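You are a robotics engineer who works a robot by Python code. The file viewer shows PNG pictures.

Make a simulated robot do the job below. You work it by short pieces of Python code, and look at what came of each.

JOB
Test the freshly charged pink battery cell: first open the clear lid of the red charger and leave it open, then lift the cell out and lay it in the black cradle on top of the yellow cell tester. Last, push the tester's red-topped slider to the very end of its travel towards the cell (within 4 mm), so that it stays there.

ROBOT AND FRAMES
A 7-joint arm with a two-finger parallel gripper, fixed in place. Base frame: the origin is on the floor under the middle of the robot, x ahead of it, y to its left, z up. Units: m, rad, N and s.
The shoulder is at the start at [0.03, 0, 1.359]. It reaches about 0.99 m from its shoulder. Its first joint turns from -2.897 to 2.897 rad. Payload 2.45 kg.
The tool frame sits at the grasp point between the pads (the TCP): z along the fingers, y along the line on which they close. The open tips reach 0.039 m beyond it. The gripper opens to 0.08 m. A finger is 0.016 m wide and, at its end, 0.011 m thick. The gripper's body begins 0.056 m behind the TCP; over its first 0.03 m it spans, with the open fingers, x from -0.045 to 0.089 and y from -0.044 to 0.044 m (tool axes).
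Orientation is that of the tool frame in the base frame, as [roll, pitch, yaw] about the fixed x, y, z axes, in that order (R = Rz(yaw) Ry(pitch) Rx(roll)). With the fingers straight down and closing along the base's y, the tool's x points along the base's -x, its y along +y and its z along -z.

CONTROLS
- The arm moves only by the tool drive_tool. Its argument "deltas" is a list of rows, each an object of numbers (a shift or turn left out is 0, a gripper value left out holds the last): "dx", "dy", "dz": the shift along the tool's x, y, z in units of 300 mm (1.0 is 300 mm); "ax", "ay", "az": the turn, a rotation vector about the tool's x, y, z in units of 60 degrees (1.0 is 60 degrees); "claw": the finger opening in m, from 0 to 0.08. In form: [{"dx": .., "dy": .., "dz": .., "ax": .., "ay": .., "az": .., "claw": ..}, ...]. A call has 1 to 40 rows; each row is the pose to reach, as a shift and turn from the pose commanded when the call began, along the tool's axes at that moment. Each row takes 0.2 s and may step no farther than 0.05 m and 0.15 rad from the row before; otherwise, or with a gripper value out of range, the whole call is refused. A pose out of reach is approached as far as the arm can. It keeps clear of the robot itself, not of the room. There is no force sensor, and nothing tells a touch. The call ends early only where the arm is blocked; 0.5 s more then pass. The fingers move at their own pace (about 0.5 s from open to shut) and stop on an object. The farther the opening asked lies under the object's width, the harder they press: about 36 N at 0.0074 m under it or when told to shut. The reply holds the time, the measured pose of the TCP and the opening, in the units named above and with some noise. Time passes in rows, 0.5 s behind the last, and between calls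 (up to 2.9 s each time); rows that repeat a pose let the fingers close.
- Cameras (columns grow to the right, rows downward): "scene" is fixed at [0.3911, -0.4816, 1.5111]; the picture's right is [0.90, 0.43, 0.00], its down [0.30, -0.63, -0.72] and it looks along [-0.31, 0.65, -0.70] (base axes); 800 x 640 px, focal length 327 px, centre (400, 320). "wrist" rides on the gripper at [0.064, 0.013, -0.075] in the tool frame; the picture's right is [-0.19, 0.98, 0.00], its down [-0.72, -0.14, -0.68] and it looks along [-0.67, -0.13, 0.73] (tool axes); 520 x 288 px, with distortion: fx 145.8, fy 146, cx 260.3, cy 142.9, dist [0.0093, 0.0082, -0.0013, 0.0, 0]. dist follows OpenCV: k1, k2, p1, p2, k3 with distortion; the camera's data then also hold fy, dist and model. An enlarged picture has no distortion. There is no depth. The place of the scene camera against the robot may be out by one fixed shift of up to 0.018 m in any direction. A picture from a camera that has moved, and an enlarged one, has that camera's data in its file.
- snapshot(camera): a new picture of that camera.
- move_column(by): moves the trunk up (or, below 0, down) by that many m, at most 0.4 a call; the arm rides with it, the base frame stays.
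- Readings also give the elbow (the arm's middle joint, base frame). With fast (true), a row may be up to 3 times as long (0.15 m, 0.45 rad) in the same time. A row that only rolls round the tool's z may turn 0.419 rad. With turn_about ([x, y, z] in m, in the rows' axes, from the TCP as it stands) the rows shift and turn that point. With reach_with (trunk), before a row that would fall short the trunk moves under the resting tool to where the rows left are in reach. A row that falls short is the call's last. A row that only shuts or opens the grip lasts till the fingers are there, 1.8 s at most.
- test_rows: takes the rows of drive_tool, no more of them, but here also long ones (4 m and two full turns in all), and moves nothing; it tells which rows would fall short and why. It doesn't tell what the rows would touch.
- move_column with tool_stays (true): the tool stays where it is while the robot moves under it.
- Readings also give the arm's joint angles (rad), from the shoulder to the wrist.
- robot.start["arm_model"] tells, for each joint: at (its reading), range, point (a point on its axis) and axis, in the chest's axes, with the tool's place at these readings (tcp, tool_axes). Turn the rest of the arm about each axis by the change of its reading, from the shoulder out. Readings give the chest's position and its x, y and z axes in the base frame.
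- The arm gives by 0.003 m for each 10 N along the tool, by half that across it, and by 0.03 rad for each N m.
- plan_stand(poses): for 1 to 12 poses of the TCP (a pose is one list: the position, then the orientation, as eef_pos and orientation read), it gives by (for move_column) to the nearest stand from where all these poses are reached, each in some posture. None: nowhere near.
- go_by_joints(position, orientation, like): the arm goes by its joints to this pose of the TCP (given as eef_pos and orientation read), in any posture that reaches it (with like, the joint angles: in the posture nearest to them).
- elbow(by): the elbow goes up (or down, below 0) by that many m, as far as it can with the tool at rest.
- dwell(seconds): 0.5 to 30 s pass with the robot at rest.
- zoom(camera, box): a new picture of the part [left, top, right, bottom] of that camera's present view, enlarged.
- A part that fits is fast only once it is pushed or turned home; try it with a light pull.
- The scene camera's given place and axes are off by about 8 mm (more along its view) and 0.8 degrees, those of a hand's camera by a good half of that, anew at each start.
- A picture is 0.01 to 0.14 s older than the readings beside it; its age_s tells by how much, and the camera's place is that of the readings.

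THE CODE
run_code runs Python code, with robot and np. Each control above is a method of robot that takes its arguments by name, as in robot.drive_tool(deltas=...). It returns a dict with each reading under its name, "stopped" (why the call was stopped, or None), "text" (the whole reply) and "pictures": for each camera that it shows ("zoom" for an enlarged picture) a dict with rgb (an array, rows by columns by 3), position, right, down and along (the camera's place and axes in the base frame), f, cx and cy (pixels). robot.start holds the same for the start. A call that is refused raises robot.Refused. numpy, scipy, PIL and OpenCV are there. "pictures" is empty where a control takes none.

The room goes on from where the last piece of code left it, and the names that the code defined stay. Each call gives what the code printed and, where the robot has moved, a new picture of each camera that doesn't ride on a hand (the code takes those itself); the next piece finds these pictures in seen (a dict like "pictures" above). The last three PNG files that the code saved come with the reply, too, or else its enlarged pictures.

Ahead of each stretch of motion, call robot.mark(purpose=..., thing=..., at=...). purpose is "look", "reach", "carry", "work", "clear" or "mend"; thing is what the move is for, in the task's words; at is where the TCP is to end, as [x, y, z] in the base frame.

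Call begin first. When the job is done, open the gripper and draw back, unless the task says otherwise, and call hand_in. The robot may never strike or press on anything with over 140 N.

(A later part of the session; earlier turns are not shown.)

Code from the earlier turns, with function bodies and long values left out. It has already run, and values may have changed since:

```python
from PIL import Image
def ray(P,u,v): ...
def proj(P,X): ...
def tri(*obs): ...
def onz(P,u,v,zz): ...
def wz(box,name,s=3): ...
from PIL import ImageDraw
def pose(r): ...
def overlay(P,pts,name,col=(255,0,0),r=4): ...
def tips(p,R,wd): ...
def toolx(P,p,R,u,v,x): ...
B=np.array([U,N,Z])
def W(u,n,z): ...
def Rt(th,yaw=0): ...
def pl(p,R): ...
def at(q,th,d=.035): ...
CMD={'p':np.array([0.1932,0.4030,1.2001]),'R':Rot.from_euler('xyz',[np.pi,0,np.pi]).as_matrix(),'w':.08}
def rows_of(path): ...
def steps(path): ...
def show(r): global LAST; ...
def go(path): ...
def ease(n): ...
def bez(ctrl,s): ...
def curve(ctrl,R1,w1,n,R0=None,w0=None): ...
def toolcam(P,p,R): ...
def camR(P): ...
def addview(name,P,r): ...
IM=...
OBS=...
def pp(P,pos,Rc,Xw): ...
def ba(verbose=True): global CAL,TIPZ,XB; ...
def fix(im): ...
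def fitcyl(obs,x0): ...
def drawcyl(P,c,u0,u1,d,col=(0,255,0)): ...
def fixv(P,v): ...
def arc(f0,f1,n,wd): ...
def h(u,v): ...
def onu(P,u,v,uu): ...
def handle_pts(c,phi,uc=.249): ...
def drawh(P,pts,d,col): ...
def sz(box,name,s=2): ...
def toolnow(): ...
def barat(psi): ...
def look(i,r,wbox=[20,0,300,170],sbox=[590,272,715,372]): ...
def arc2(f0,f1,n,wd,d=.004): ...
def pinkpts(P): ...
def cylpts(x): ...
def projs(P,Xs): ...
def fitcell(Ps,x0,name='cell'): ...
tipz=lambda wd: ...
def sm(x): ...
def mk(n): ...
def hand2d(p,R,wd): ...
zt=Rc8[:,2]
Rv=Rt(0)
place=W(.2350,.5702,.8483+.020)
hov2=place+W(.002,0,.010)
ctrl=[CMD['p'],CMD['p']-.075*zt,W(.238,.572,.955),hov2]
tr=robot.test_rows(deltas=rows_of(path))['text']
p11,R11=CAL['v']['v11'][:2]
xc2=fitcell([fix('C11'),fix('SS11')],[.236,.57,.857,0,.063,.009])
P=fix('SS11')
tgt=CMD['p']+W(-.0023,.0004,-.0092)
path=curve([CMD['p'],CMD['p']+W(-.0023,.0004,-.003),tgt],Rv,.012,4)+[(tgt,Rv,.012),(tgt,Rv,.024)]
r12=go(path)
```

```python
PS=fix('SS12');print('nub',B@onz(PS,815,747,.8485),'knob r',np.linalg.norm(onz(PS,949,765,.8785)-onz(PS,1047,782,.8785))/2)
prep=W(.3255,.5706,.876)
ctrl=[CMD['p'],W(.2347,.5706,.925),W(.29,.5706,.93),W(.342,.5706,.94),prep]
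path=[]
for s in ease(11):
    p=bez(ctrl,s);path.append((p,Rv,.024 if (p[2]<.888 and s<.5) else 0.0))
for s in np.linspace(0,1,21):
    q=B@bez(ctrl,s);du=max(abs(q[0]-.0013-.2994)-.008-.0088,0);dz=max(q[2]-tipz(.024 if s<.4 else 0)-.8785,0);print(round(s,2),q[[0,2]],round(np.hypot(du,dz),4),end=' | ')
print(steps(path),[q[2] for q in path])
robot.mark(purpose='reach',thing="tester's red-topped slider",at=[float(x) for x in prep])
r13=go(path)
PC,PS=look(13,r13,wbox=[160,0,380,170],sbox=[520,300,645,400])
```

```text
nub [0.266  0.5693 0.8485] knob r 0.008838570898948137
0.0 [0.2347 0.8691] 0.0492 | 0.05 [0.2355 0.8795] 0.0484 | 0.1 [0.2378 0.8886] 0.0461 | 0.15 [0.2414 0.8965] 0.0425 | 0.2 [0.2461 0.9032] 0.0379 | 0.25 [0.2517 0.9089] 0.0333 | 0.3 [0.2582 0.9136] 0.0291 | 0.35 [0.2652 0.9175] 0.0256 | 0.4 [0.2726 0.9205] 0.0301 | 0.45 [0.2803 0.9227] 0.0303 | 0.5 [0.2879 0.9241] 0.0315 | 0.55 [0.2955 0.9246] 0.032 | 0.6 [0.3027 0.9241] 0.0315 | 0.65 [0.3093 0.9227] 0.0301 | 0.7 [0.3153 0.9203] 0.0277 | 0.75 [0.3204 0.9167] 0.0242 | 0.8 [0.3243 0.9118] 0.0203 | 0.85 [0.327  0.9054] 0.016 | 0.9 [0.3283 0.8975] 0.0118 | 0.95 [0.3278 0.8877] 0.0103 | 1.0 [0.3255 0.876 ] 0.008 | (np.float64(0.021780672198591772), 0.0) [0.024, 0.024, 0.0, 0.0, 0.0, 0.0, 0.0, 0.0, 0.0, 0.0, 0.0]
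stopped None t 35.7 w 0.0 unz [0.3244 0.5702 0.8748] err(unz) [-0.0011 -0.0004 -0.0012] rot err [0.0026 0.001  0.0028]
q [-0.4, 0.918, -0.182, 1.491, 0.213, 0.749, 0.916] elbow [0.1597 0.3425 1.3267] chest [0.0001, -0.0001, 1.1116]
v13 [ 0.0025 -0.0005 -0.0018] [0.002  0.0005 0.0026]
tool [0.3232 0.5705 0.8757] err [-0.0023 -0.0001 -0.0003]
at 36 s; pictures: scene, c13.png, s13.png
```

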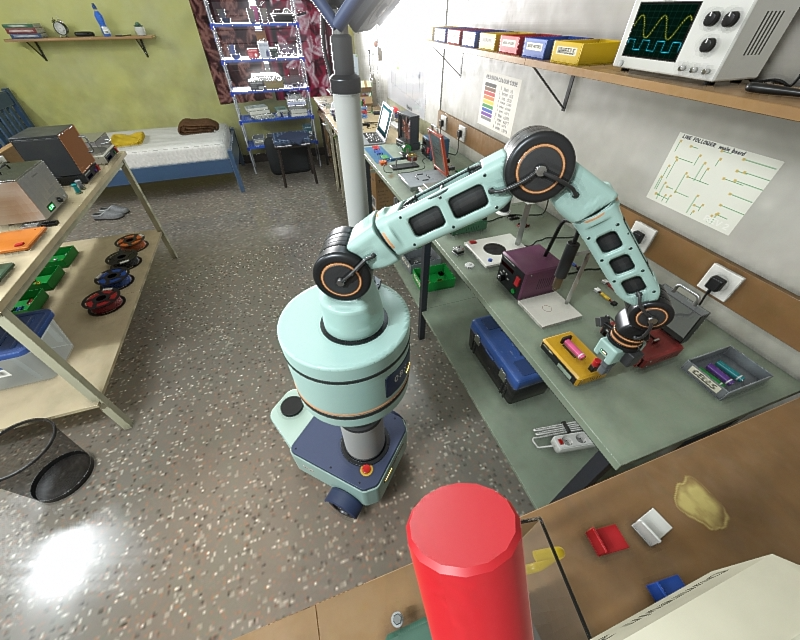

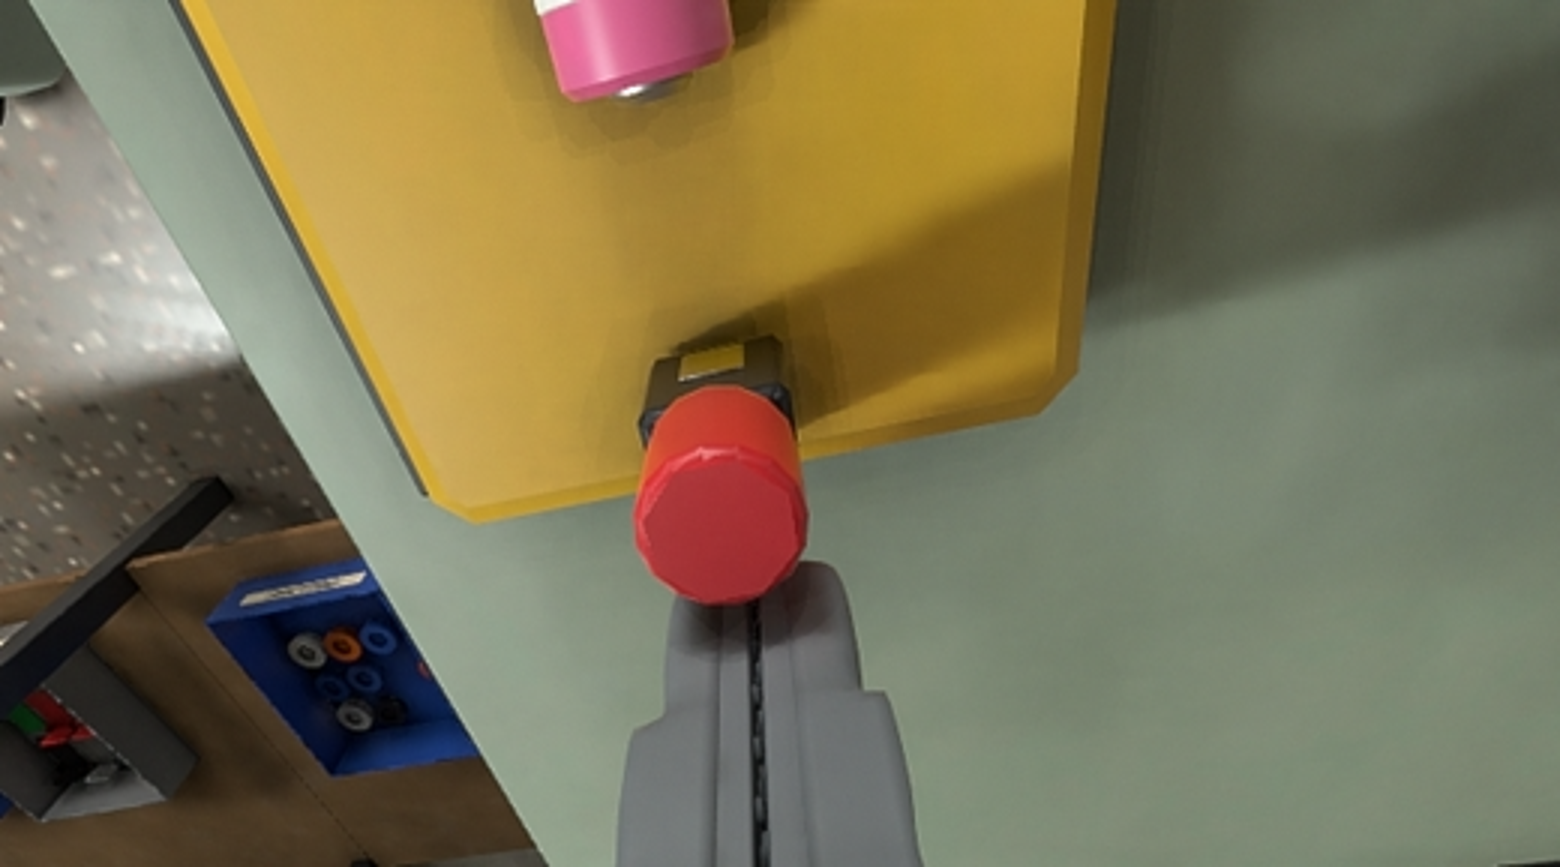

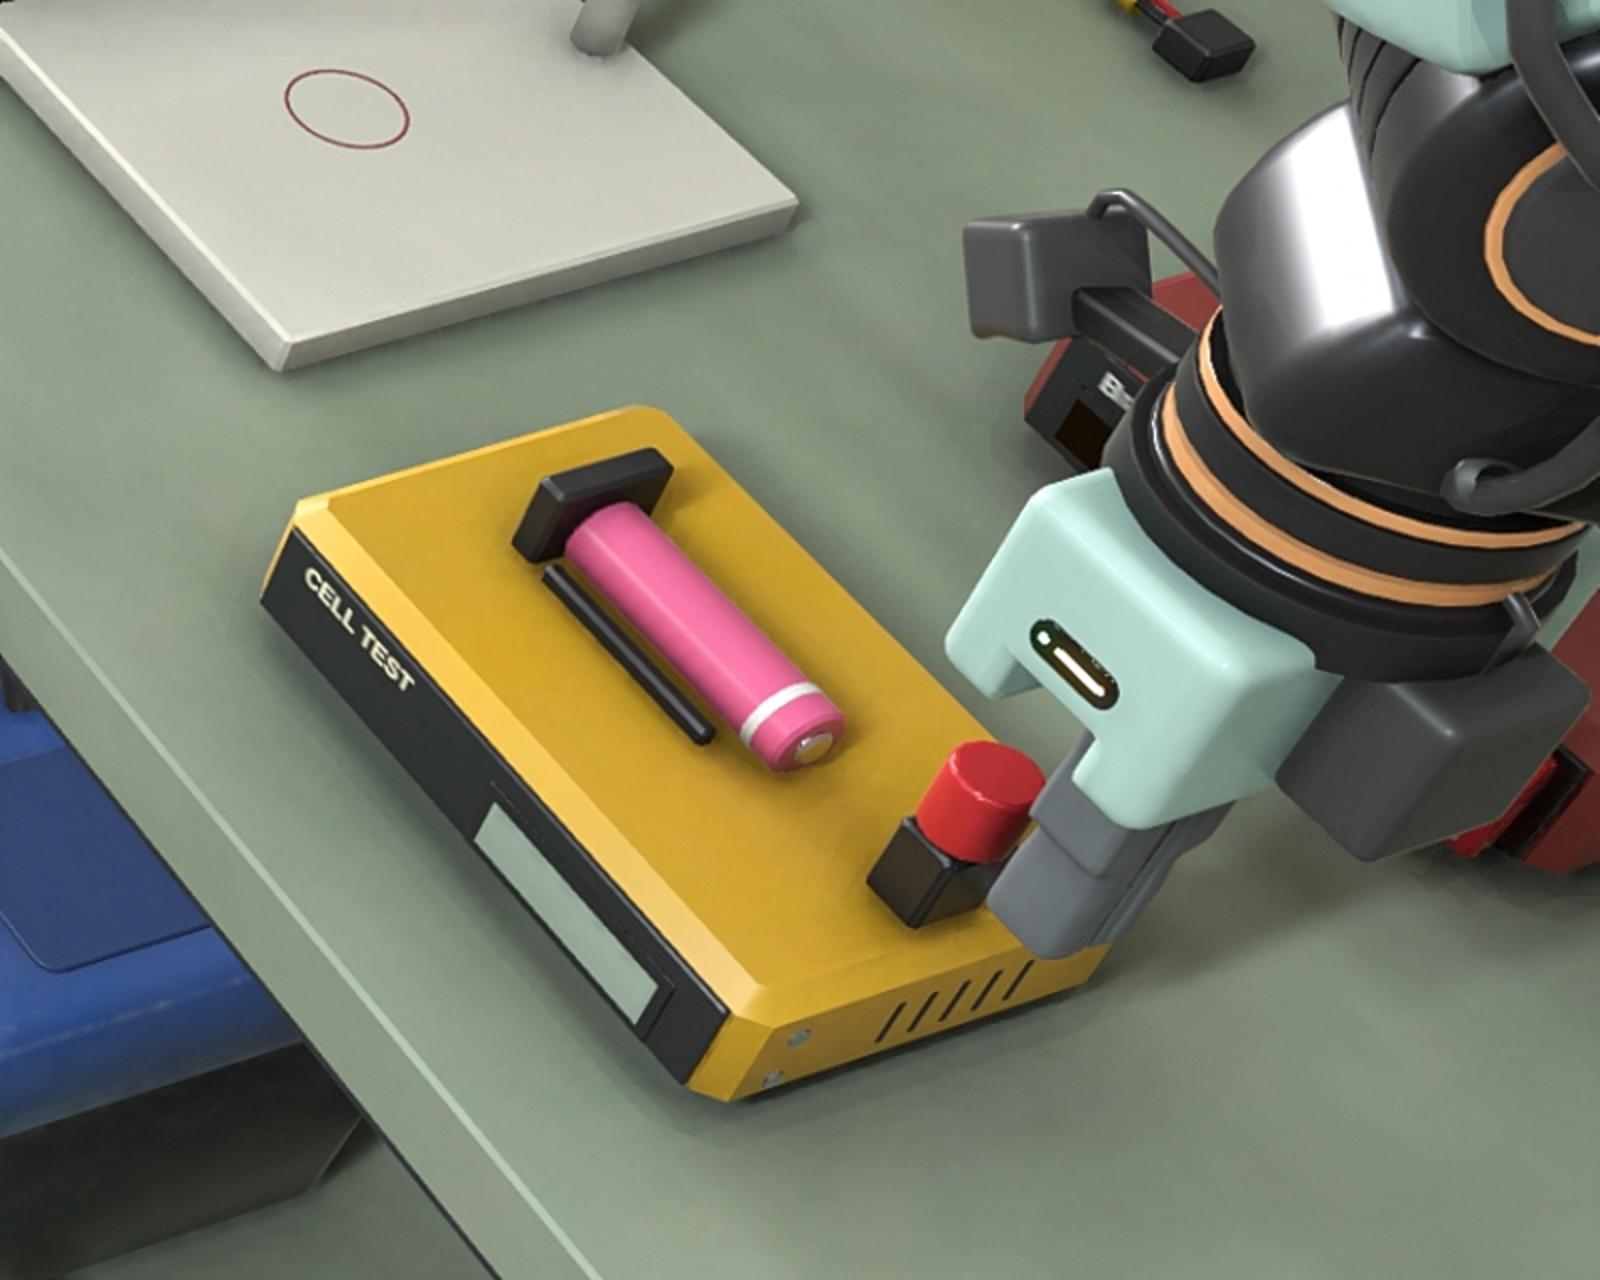

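```python
OBS['slidertop']['C13']=(721,532);OBS['splate']['C13']=(712,361)
OBS['nub']=dict(C13=(652,92),SS13=(815,747))
ba(False)
p13,R13=CAL['v']['v13'][:2]
print('tool',B@p13,'knob in tool',R13.T@(CAL['X']['slidertop']-p13))
for k in('splate','slidertop','nub'):print(k,XB[k])
P=fix('C13');print('knob r',np.linalg.norm(onz(P,635,530,.877)-onz(P,808,515,.877))/2)
```

```text
big lidFRtop WB [-0.3216 -5.0546]
 big lidBRtop C2 [-5.0815  1.2316]
 big slidertop WA [-1.4592  6.4316]
 big hingeR C9 [-6.7553  3.9409]
 big finger 0.08 -1 1 0 [-0.5853 -8.6553]
 big finger 0.03 -1 -1 0 [ 8.7185 -0.7797]
 big finger 0.0176 -1 1 0 [-5.4852 -6.101 ]
 big finger 0.0176 1 1 0 [10.8655  2.6085]
cost 30.142316202380602 wrist [-0.004  -0.0049  0.0021  0.0037 -0.0087  0.0022] scene [ 0.0066 -0.0057  0.0042  0.0056 -0.0031 -0.0015] finger [0.0078 0.0009 0.0588] {0.0176: np.float64(0.019464844461417875), 0.0202: np.float64(0.02080291656513539), 0.0281: np.float64(0.022955457449012995), 0.03: np.float64(0.02368434663891085), 0.08: np.float64(0.039117390308099215)}
v0 [-0.     -0.0001 -0.0001 -0.0007  0.0016  0.0002]
v1 [ 0.0002 -0.0004 -0.0002 -0.0015 -0.0006 -0.0006]
v2 [-0.0008  0.0003  0.0003  0.0007  0.0006  0.0001]
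v3 [-0. -0. -0. -0.  0.  0.]
v6 [ 0.0001  0.0001  0.      0.0001 -0.0002  0.    ]
v8 [ 0.0004  0.      0.0001 -0.0001 -0.0005  0.0004]
v9 [-0.0006 -0.0003 -0.0001 -0.0001  0.0002 -0.0006]
v10 [ 0.0004  0.0002  0.0001  0.     -0.      0.0004]
v11 [ 0.0001  0.      0.     -0.0001 -0.0001 -0.    ]
v12 [ 0. -0.  0. -0. -0. -0.]
v13 [-0.      0.0001 -0.0001 -0.     -0.0001 -0.    ]
tool [0.3231 0.5705 0.8756] knob in tool [ 0.0235 -0.0009 -0.003 ]
splate [0.2923 0.5697 0.8489]
slidertop [0.2996 0.5696 0.8786]
nub [0.2661 0.5692 0.8486]
knob r 0.008966423081677392
at 36 s; pictures: none, as the robot has not moved
```

```python
tgt=CMD['p']+W(-.0335,-.0009,0)
robot.mark(purpose='work',thing="tester's red-topped slider: push it to the end towards the cell",at=[float(x) for x in tgt])
path=curve([CMD['p'],tgt],Rv,0.0,9)
r14=go(path)
PC,PS=look(14,r14,wbox=[160,0,380,170],sbox=[520,300,645,400])
```

```text
stopped None t 37.7 w 0.0 unz [0.2918 0.5703 0.8757] err(unz) [-0.0002  0.0006 -0.0003] rot err [0.0026 0.001  0.0028]
q [-0.45, 0.888, -0.182, 1.557, 0.216, 0.714, 0.953] elbow [0.1391 0.3405 1.3378] chest [0.0, -0.0001, 1.1116]
v14 [ 0.0022 -0.0002 -0.001 ] [ 0.0004 -0.0002  0.0005]
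tool [0.2907 0.5704 0.8762] err [-0.0013  0.0007  0.0002]
at 38 s; pictures: scene, c14.png, s14.png
```

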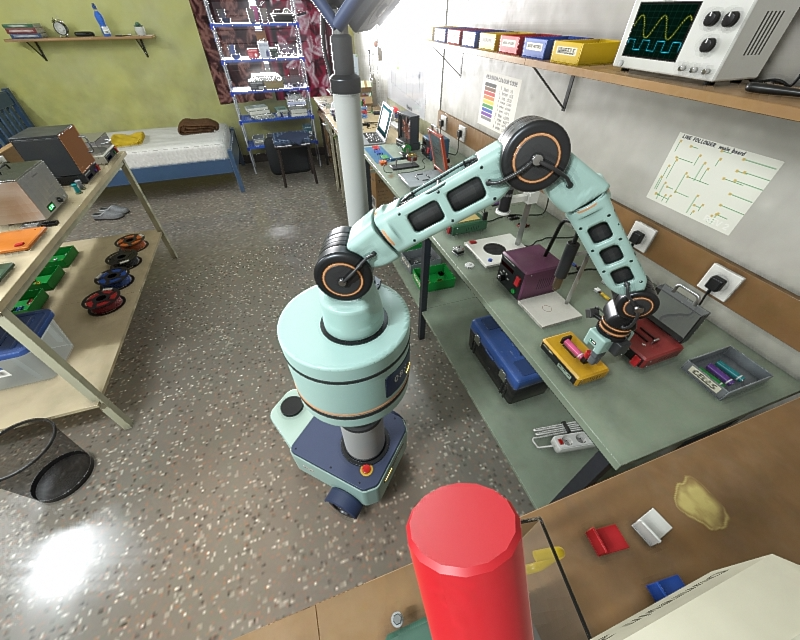

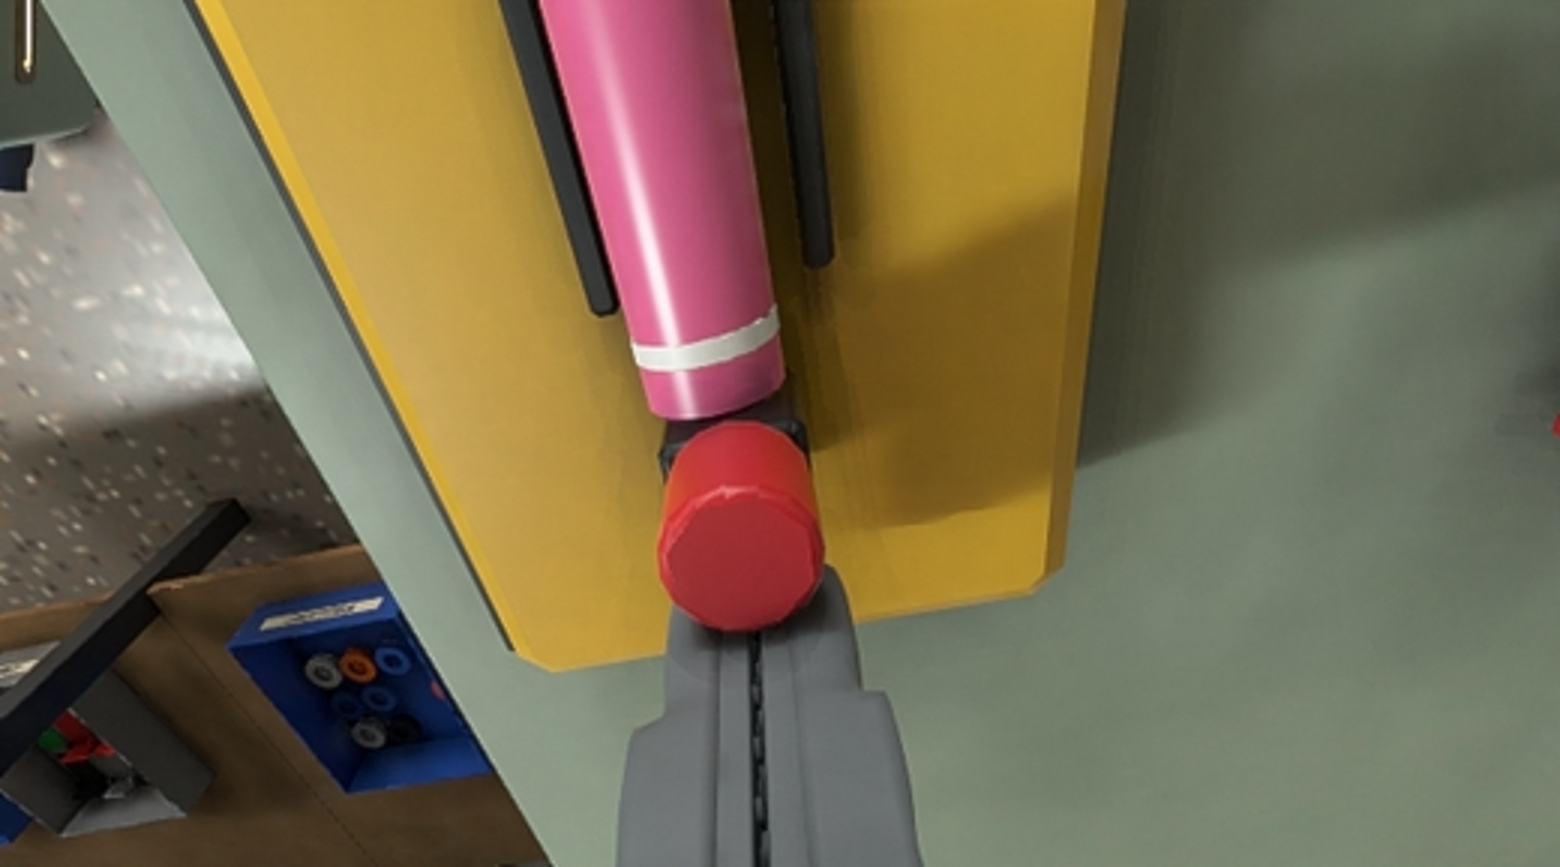

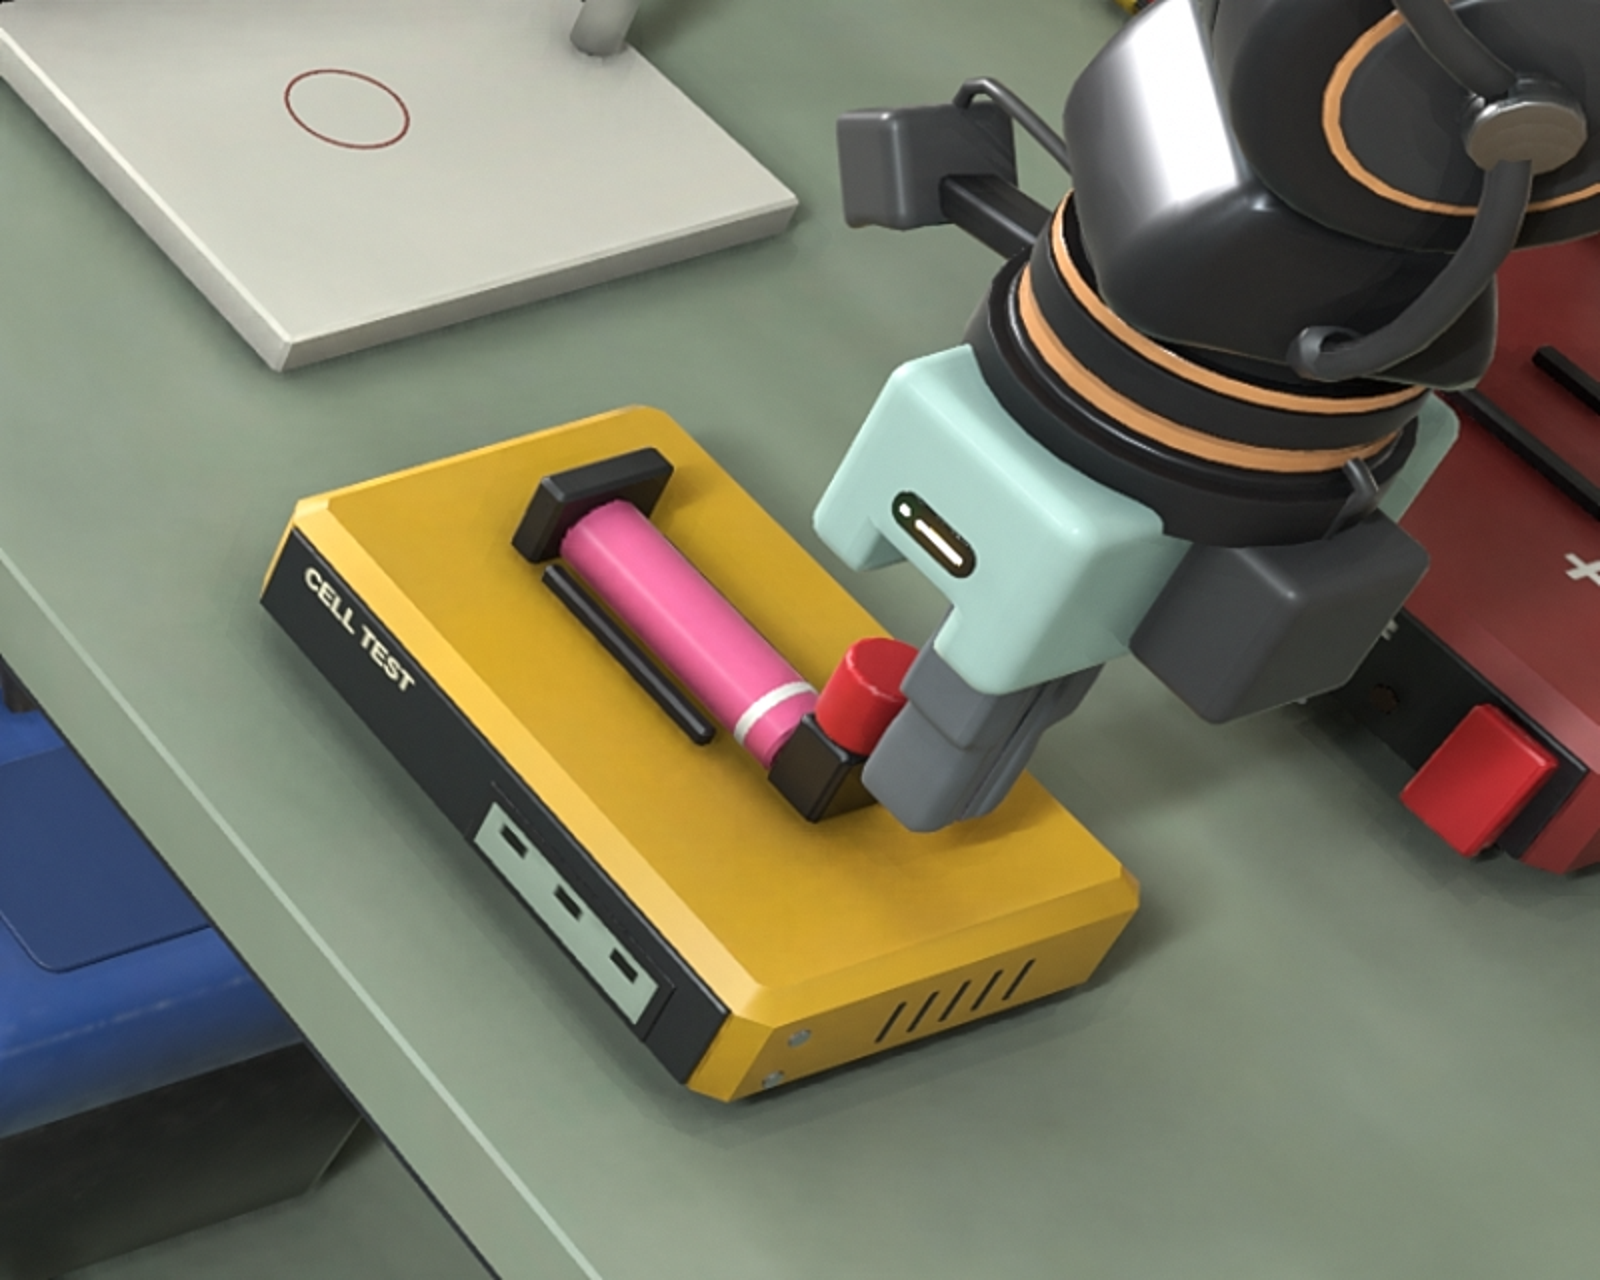

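```python
k14=B@onz(PC,741,565,.8786);print('knob',k14,'travel',XB['slidertop'][0]-k14[0])
P13=fix('SS13')
print('slider foot',B@onz(P13,915,925,.8395),B@onz(PS,815,821,.8395))
print('ring',B@onz(P13,778,703,.8565),B@onz(PS,773,700,.8565))
ims=[]
for P in(P13,PS):
    im=Image.fromarray(P['rgb']).copy();d=ImageDraw.Draw(im)
    for uu,col in((.2005,(0,255,0)),):
        d.line([tuple(proj(P,W(uu,.569+.009*np.cos(a),.8485+.009*np.sin(a)))) for a in np.linspace(0,2*np.pi,40)],fill=col)
    ims.append(im.crop((490,430,730,640)).resize((720,630),Image.BICUBIC))
o=Image.new('RGB',(1440,630));o.paste(ims[0],(0,0));o.paste(ims[1],(720,0));o.save('o1.png')
Z14=wz([225,55,312,125],'z14.png')
```

```text
knob [0.2719 0.5707 0.8786] travel 0.027669478310299367
slider foot [0.3048 0.5644 0.8395] [0.2769 0.5642 0.8395]
ring [0.2585 0.5628 0.8565] [0.2575 0.5624 0.8565]
at 38 s; pictures: o1.png, z14.png
```

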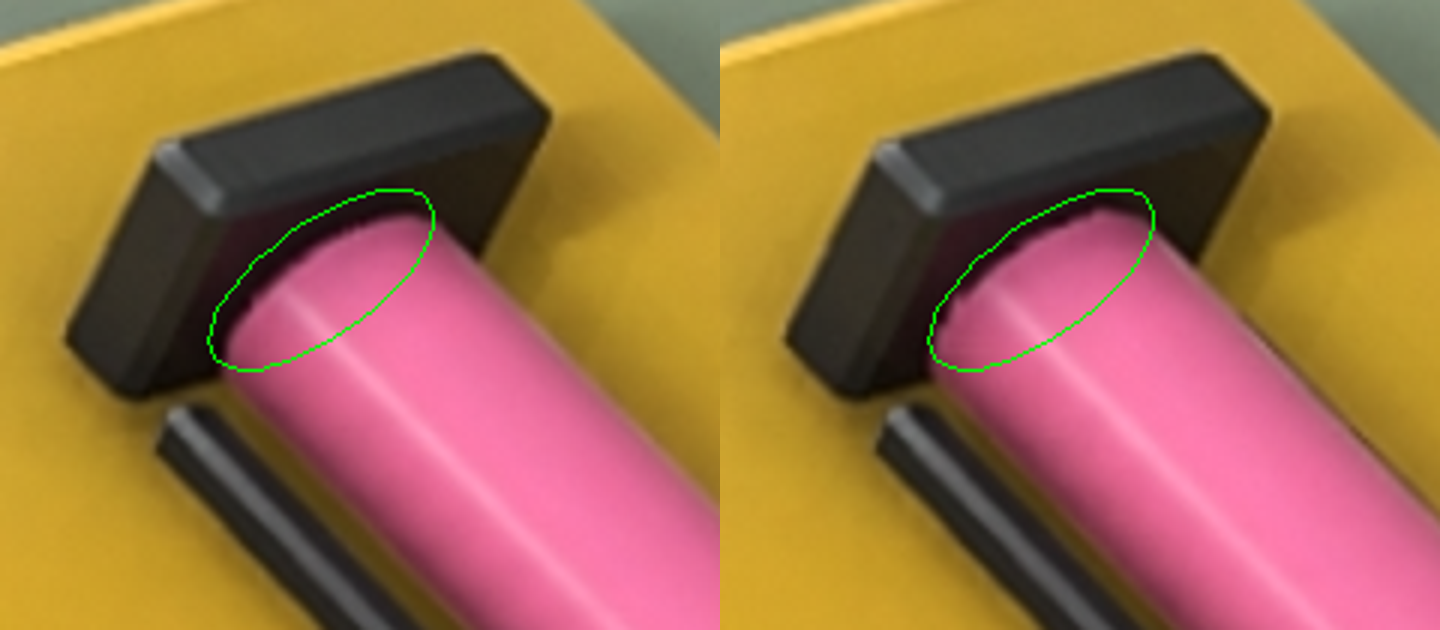

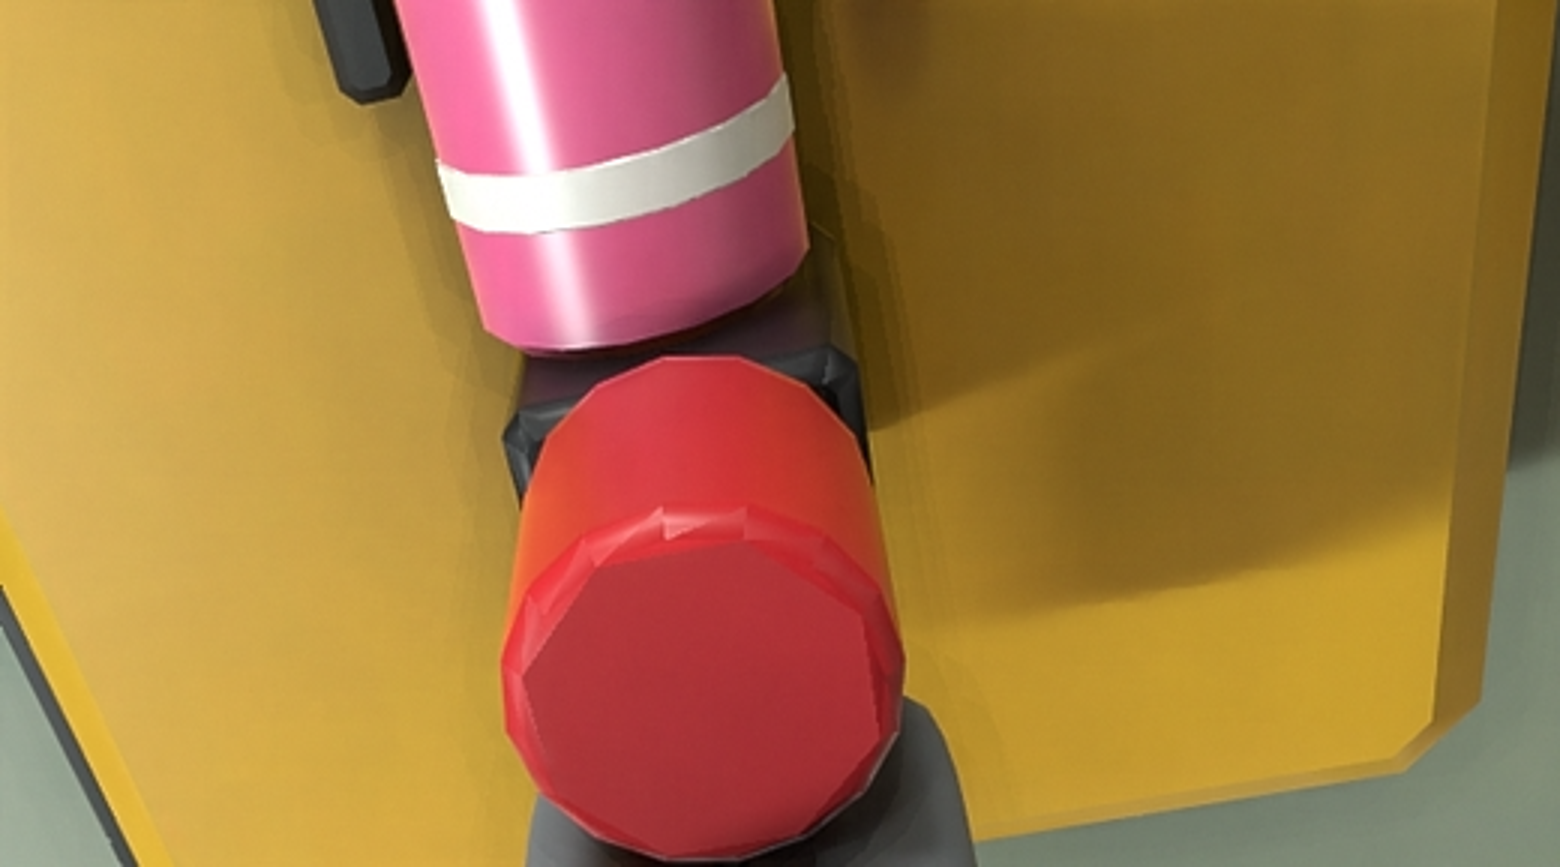

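```python
end=W(.305,.56,1.0)
robot.mark(purpose='clear',thing="tester's red-topped slider",at=[float(x) for x in end])
ctrl=[CMD['p'],CMD['p']+W(.022,0,.010),end]
path=[(bez(ctrl,s),Rv,0.0 if bez(ctrl,s)[2]<.905 else .08) for s in ease(8)]
print(steps(path))
r15=go(path)
PC,PS=look(15,r15,wbox=[130,0,390,145],sbox=[530,270,730,400])
S15=sz([520,300,645,400],'s15b.png');IM['S15b']=(S15,'s')
```

```text
(np.float64(0.029414049552568922), 0.0)
stopped None t 39.8 w 0.08 unz [0.3045 0.5599 0.9984] err(unz) [-0.0005 -0.0001 -0.0016] rot err [0.0036 0.001  0.0028]
q [-0.449, 0.693, -0.218, 1.546, 0.176, 0.92, 0.956] elbow [0.1244 0.2884 1.3987] chest [0.0, -0.0001, 1.1116]
v15 [ 0.0021  0.0001 -0.003 ] [ 0.0015 -0.0014  0.0021]
tool [0.3034 0.5598 0.9999] err [-0.0016 -0.0002 -0.0001]
at 40 s; pictures: scene, c15.png, s15.png, s15b.png
```

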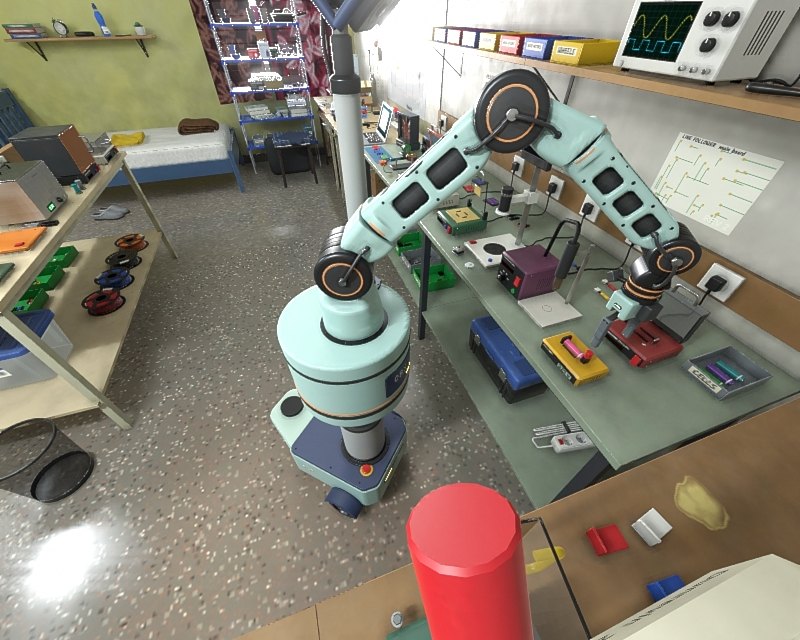

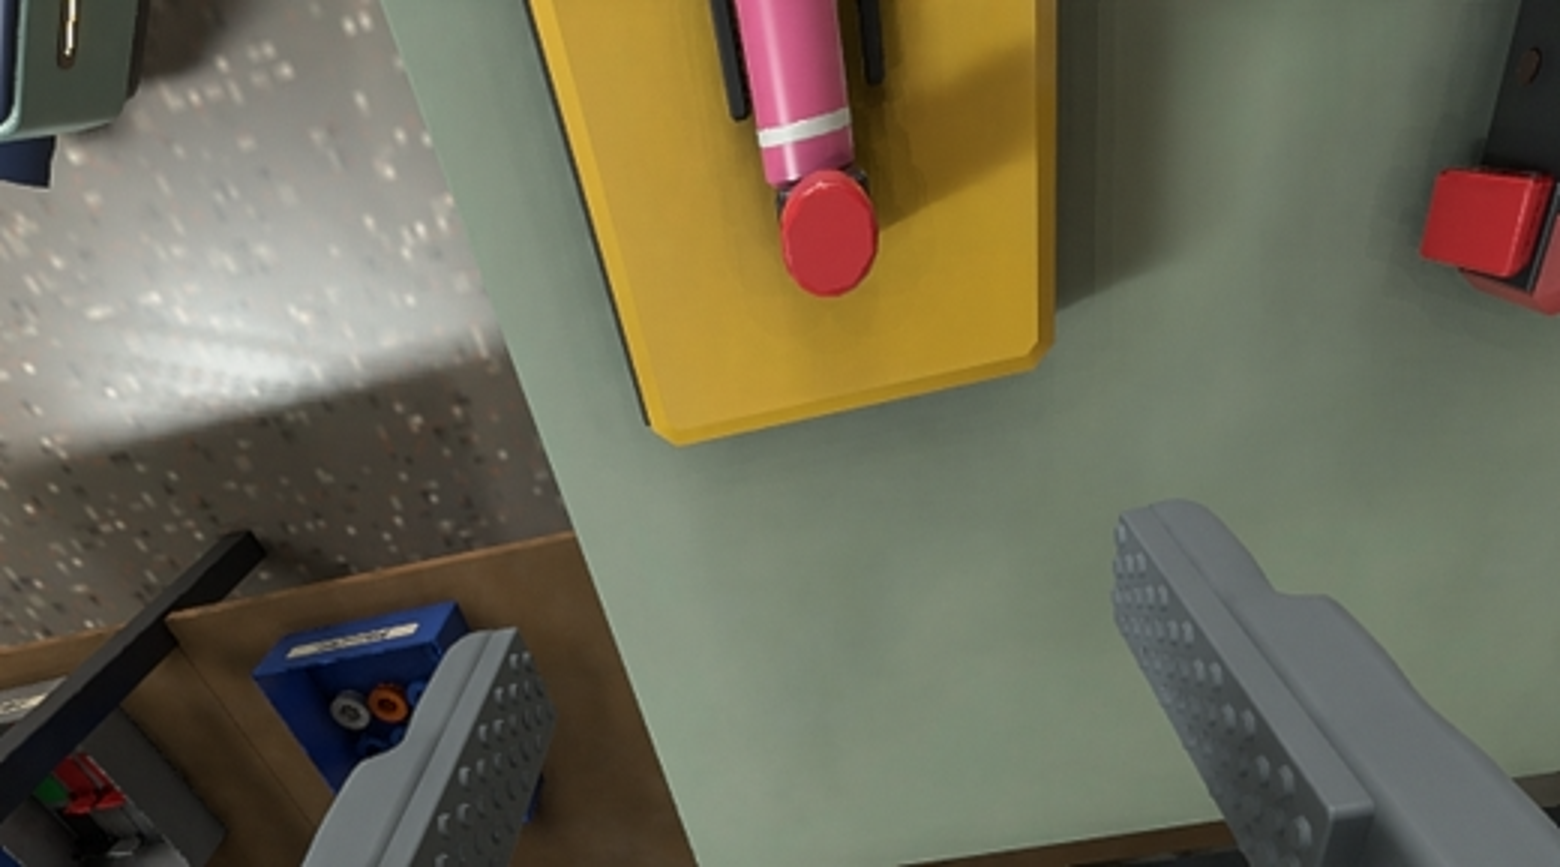

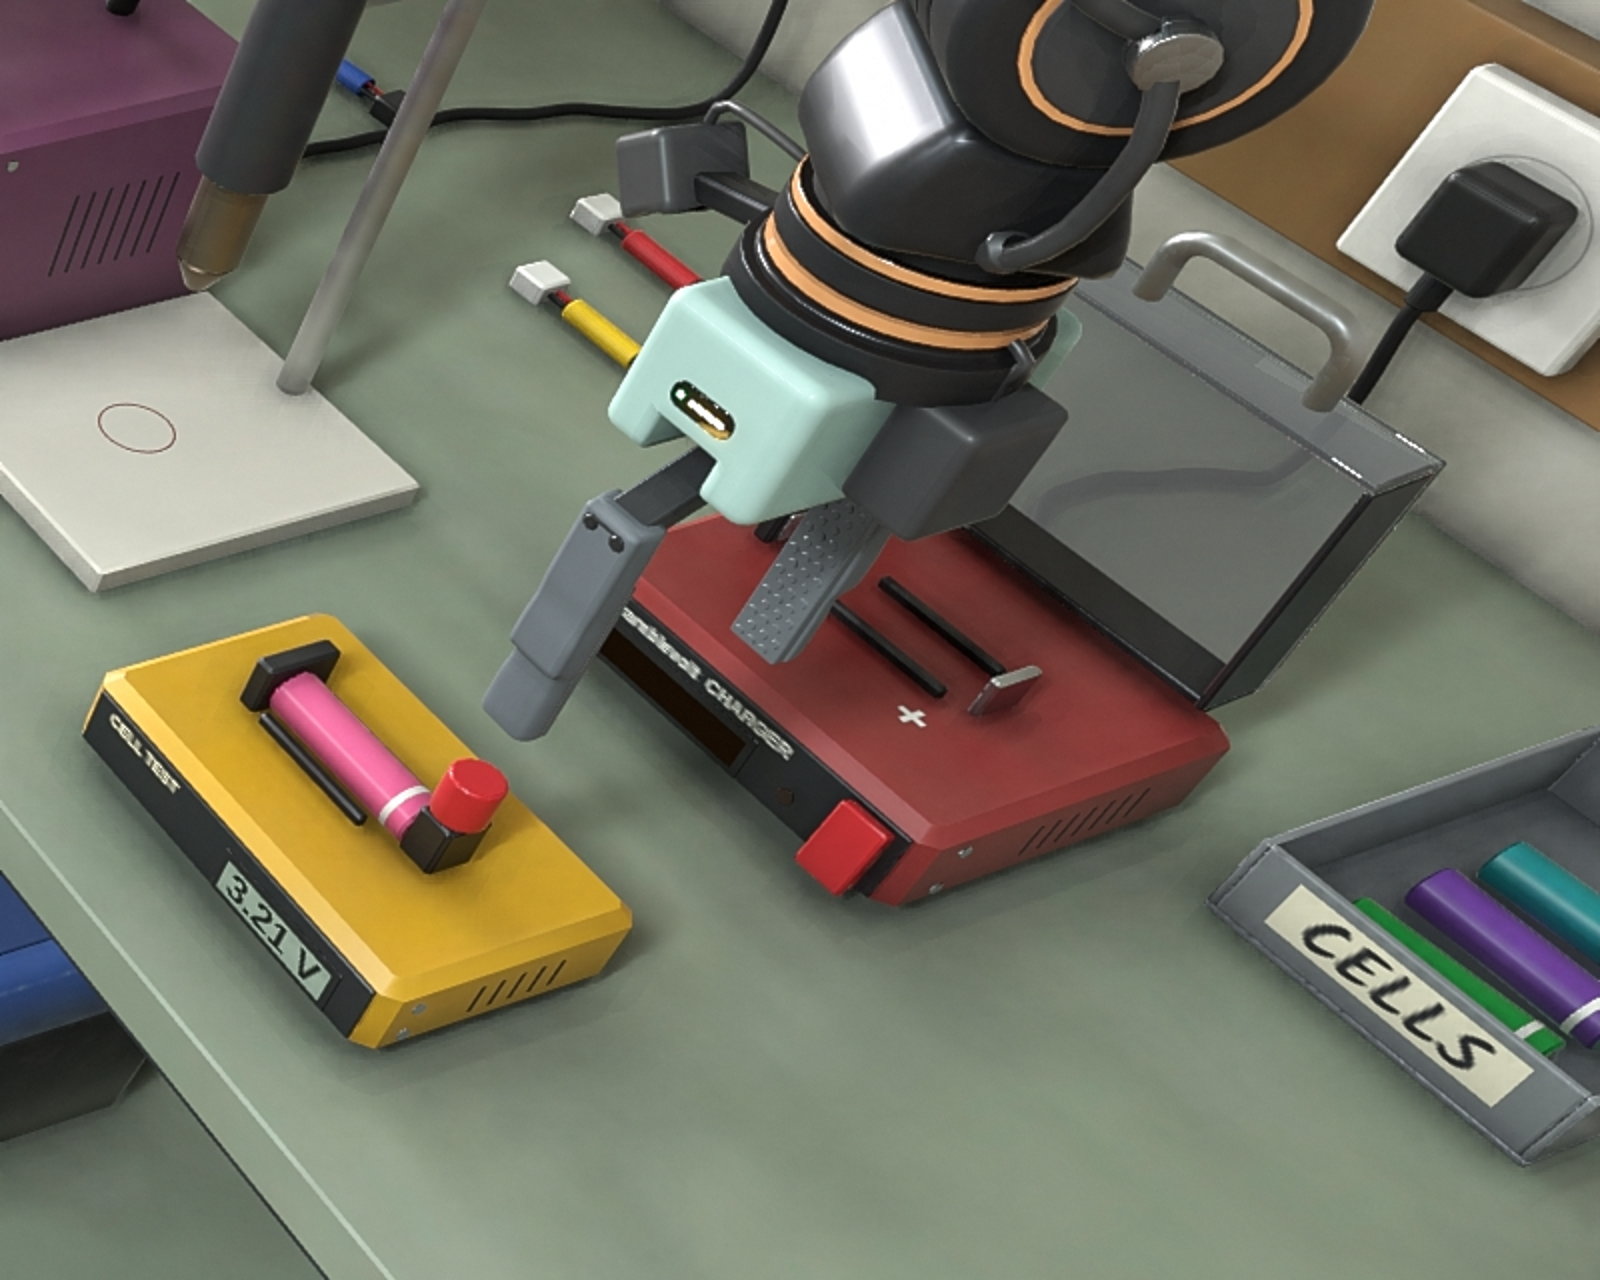

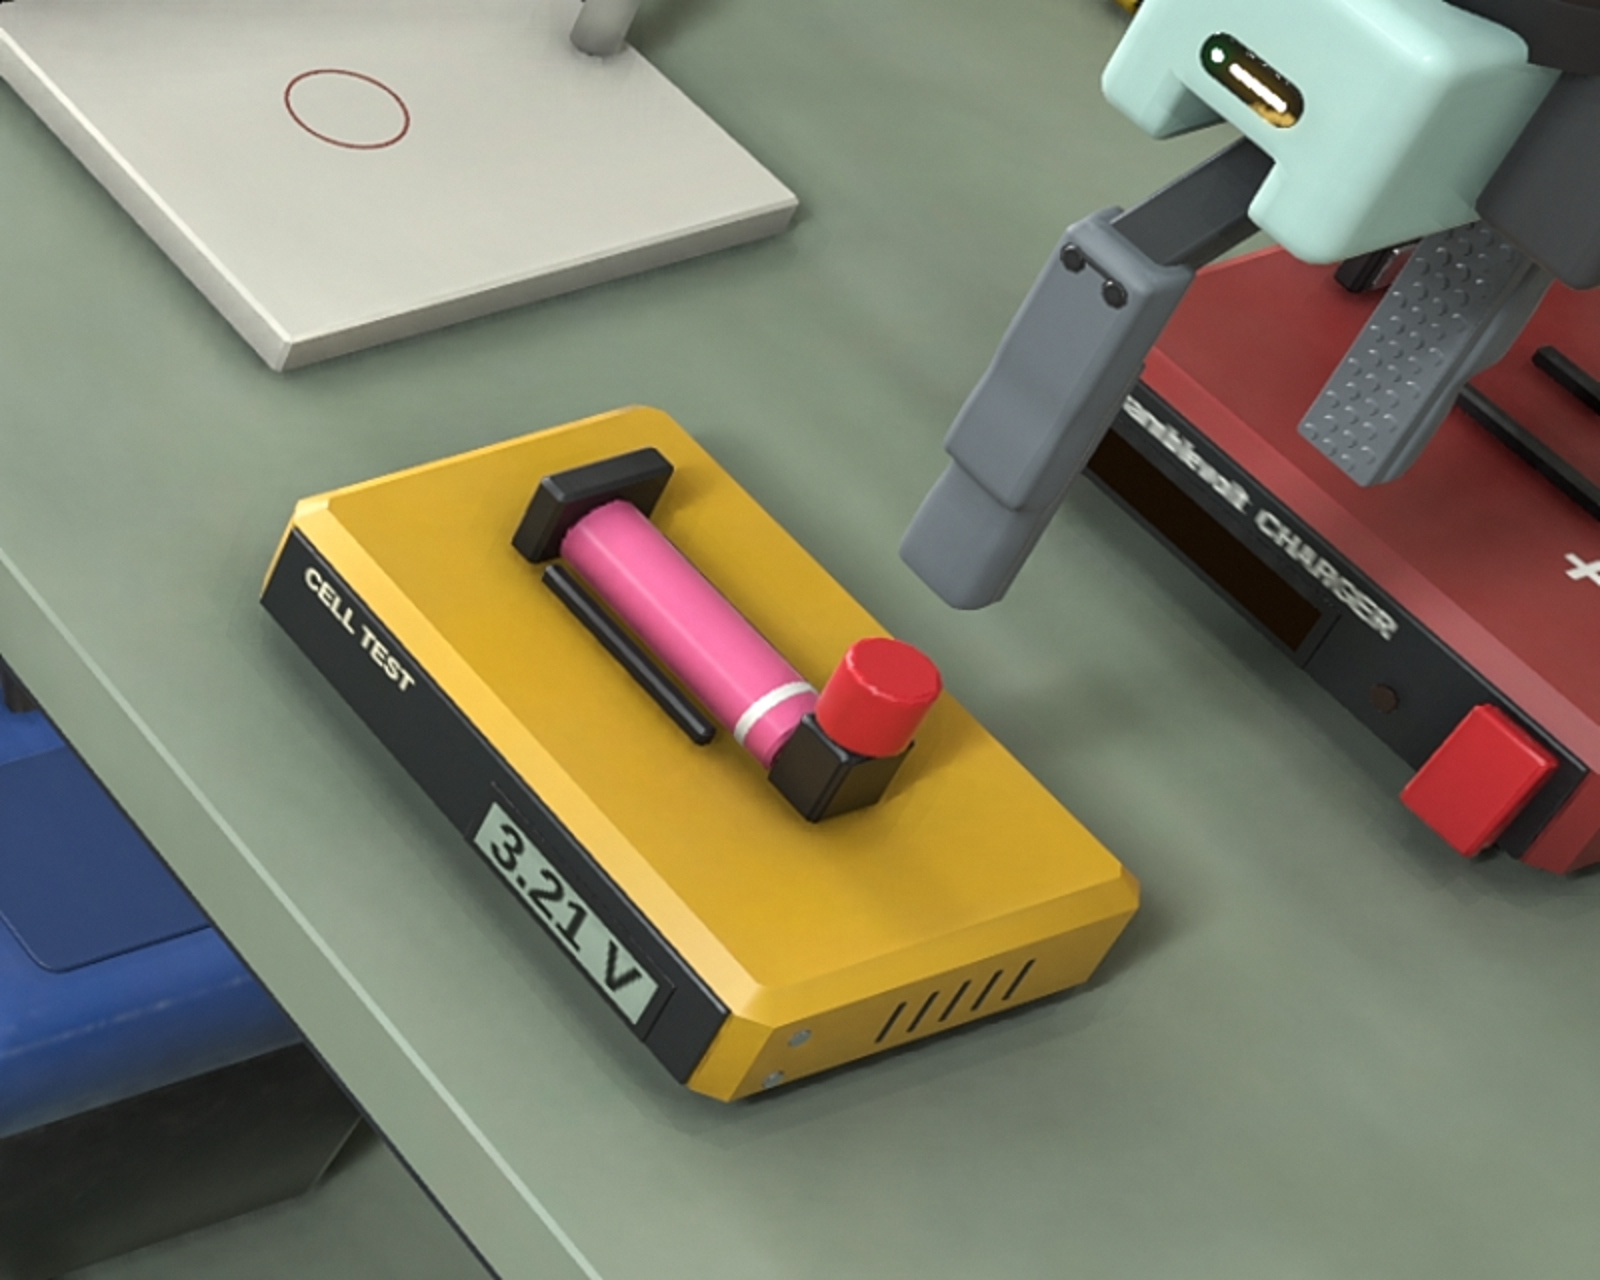

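Request:
hand_in()

```text
Handed in.
```

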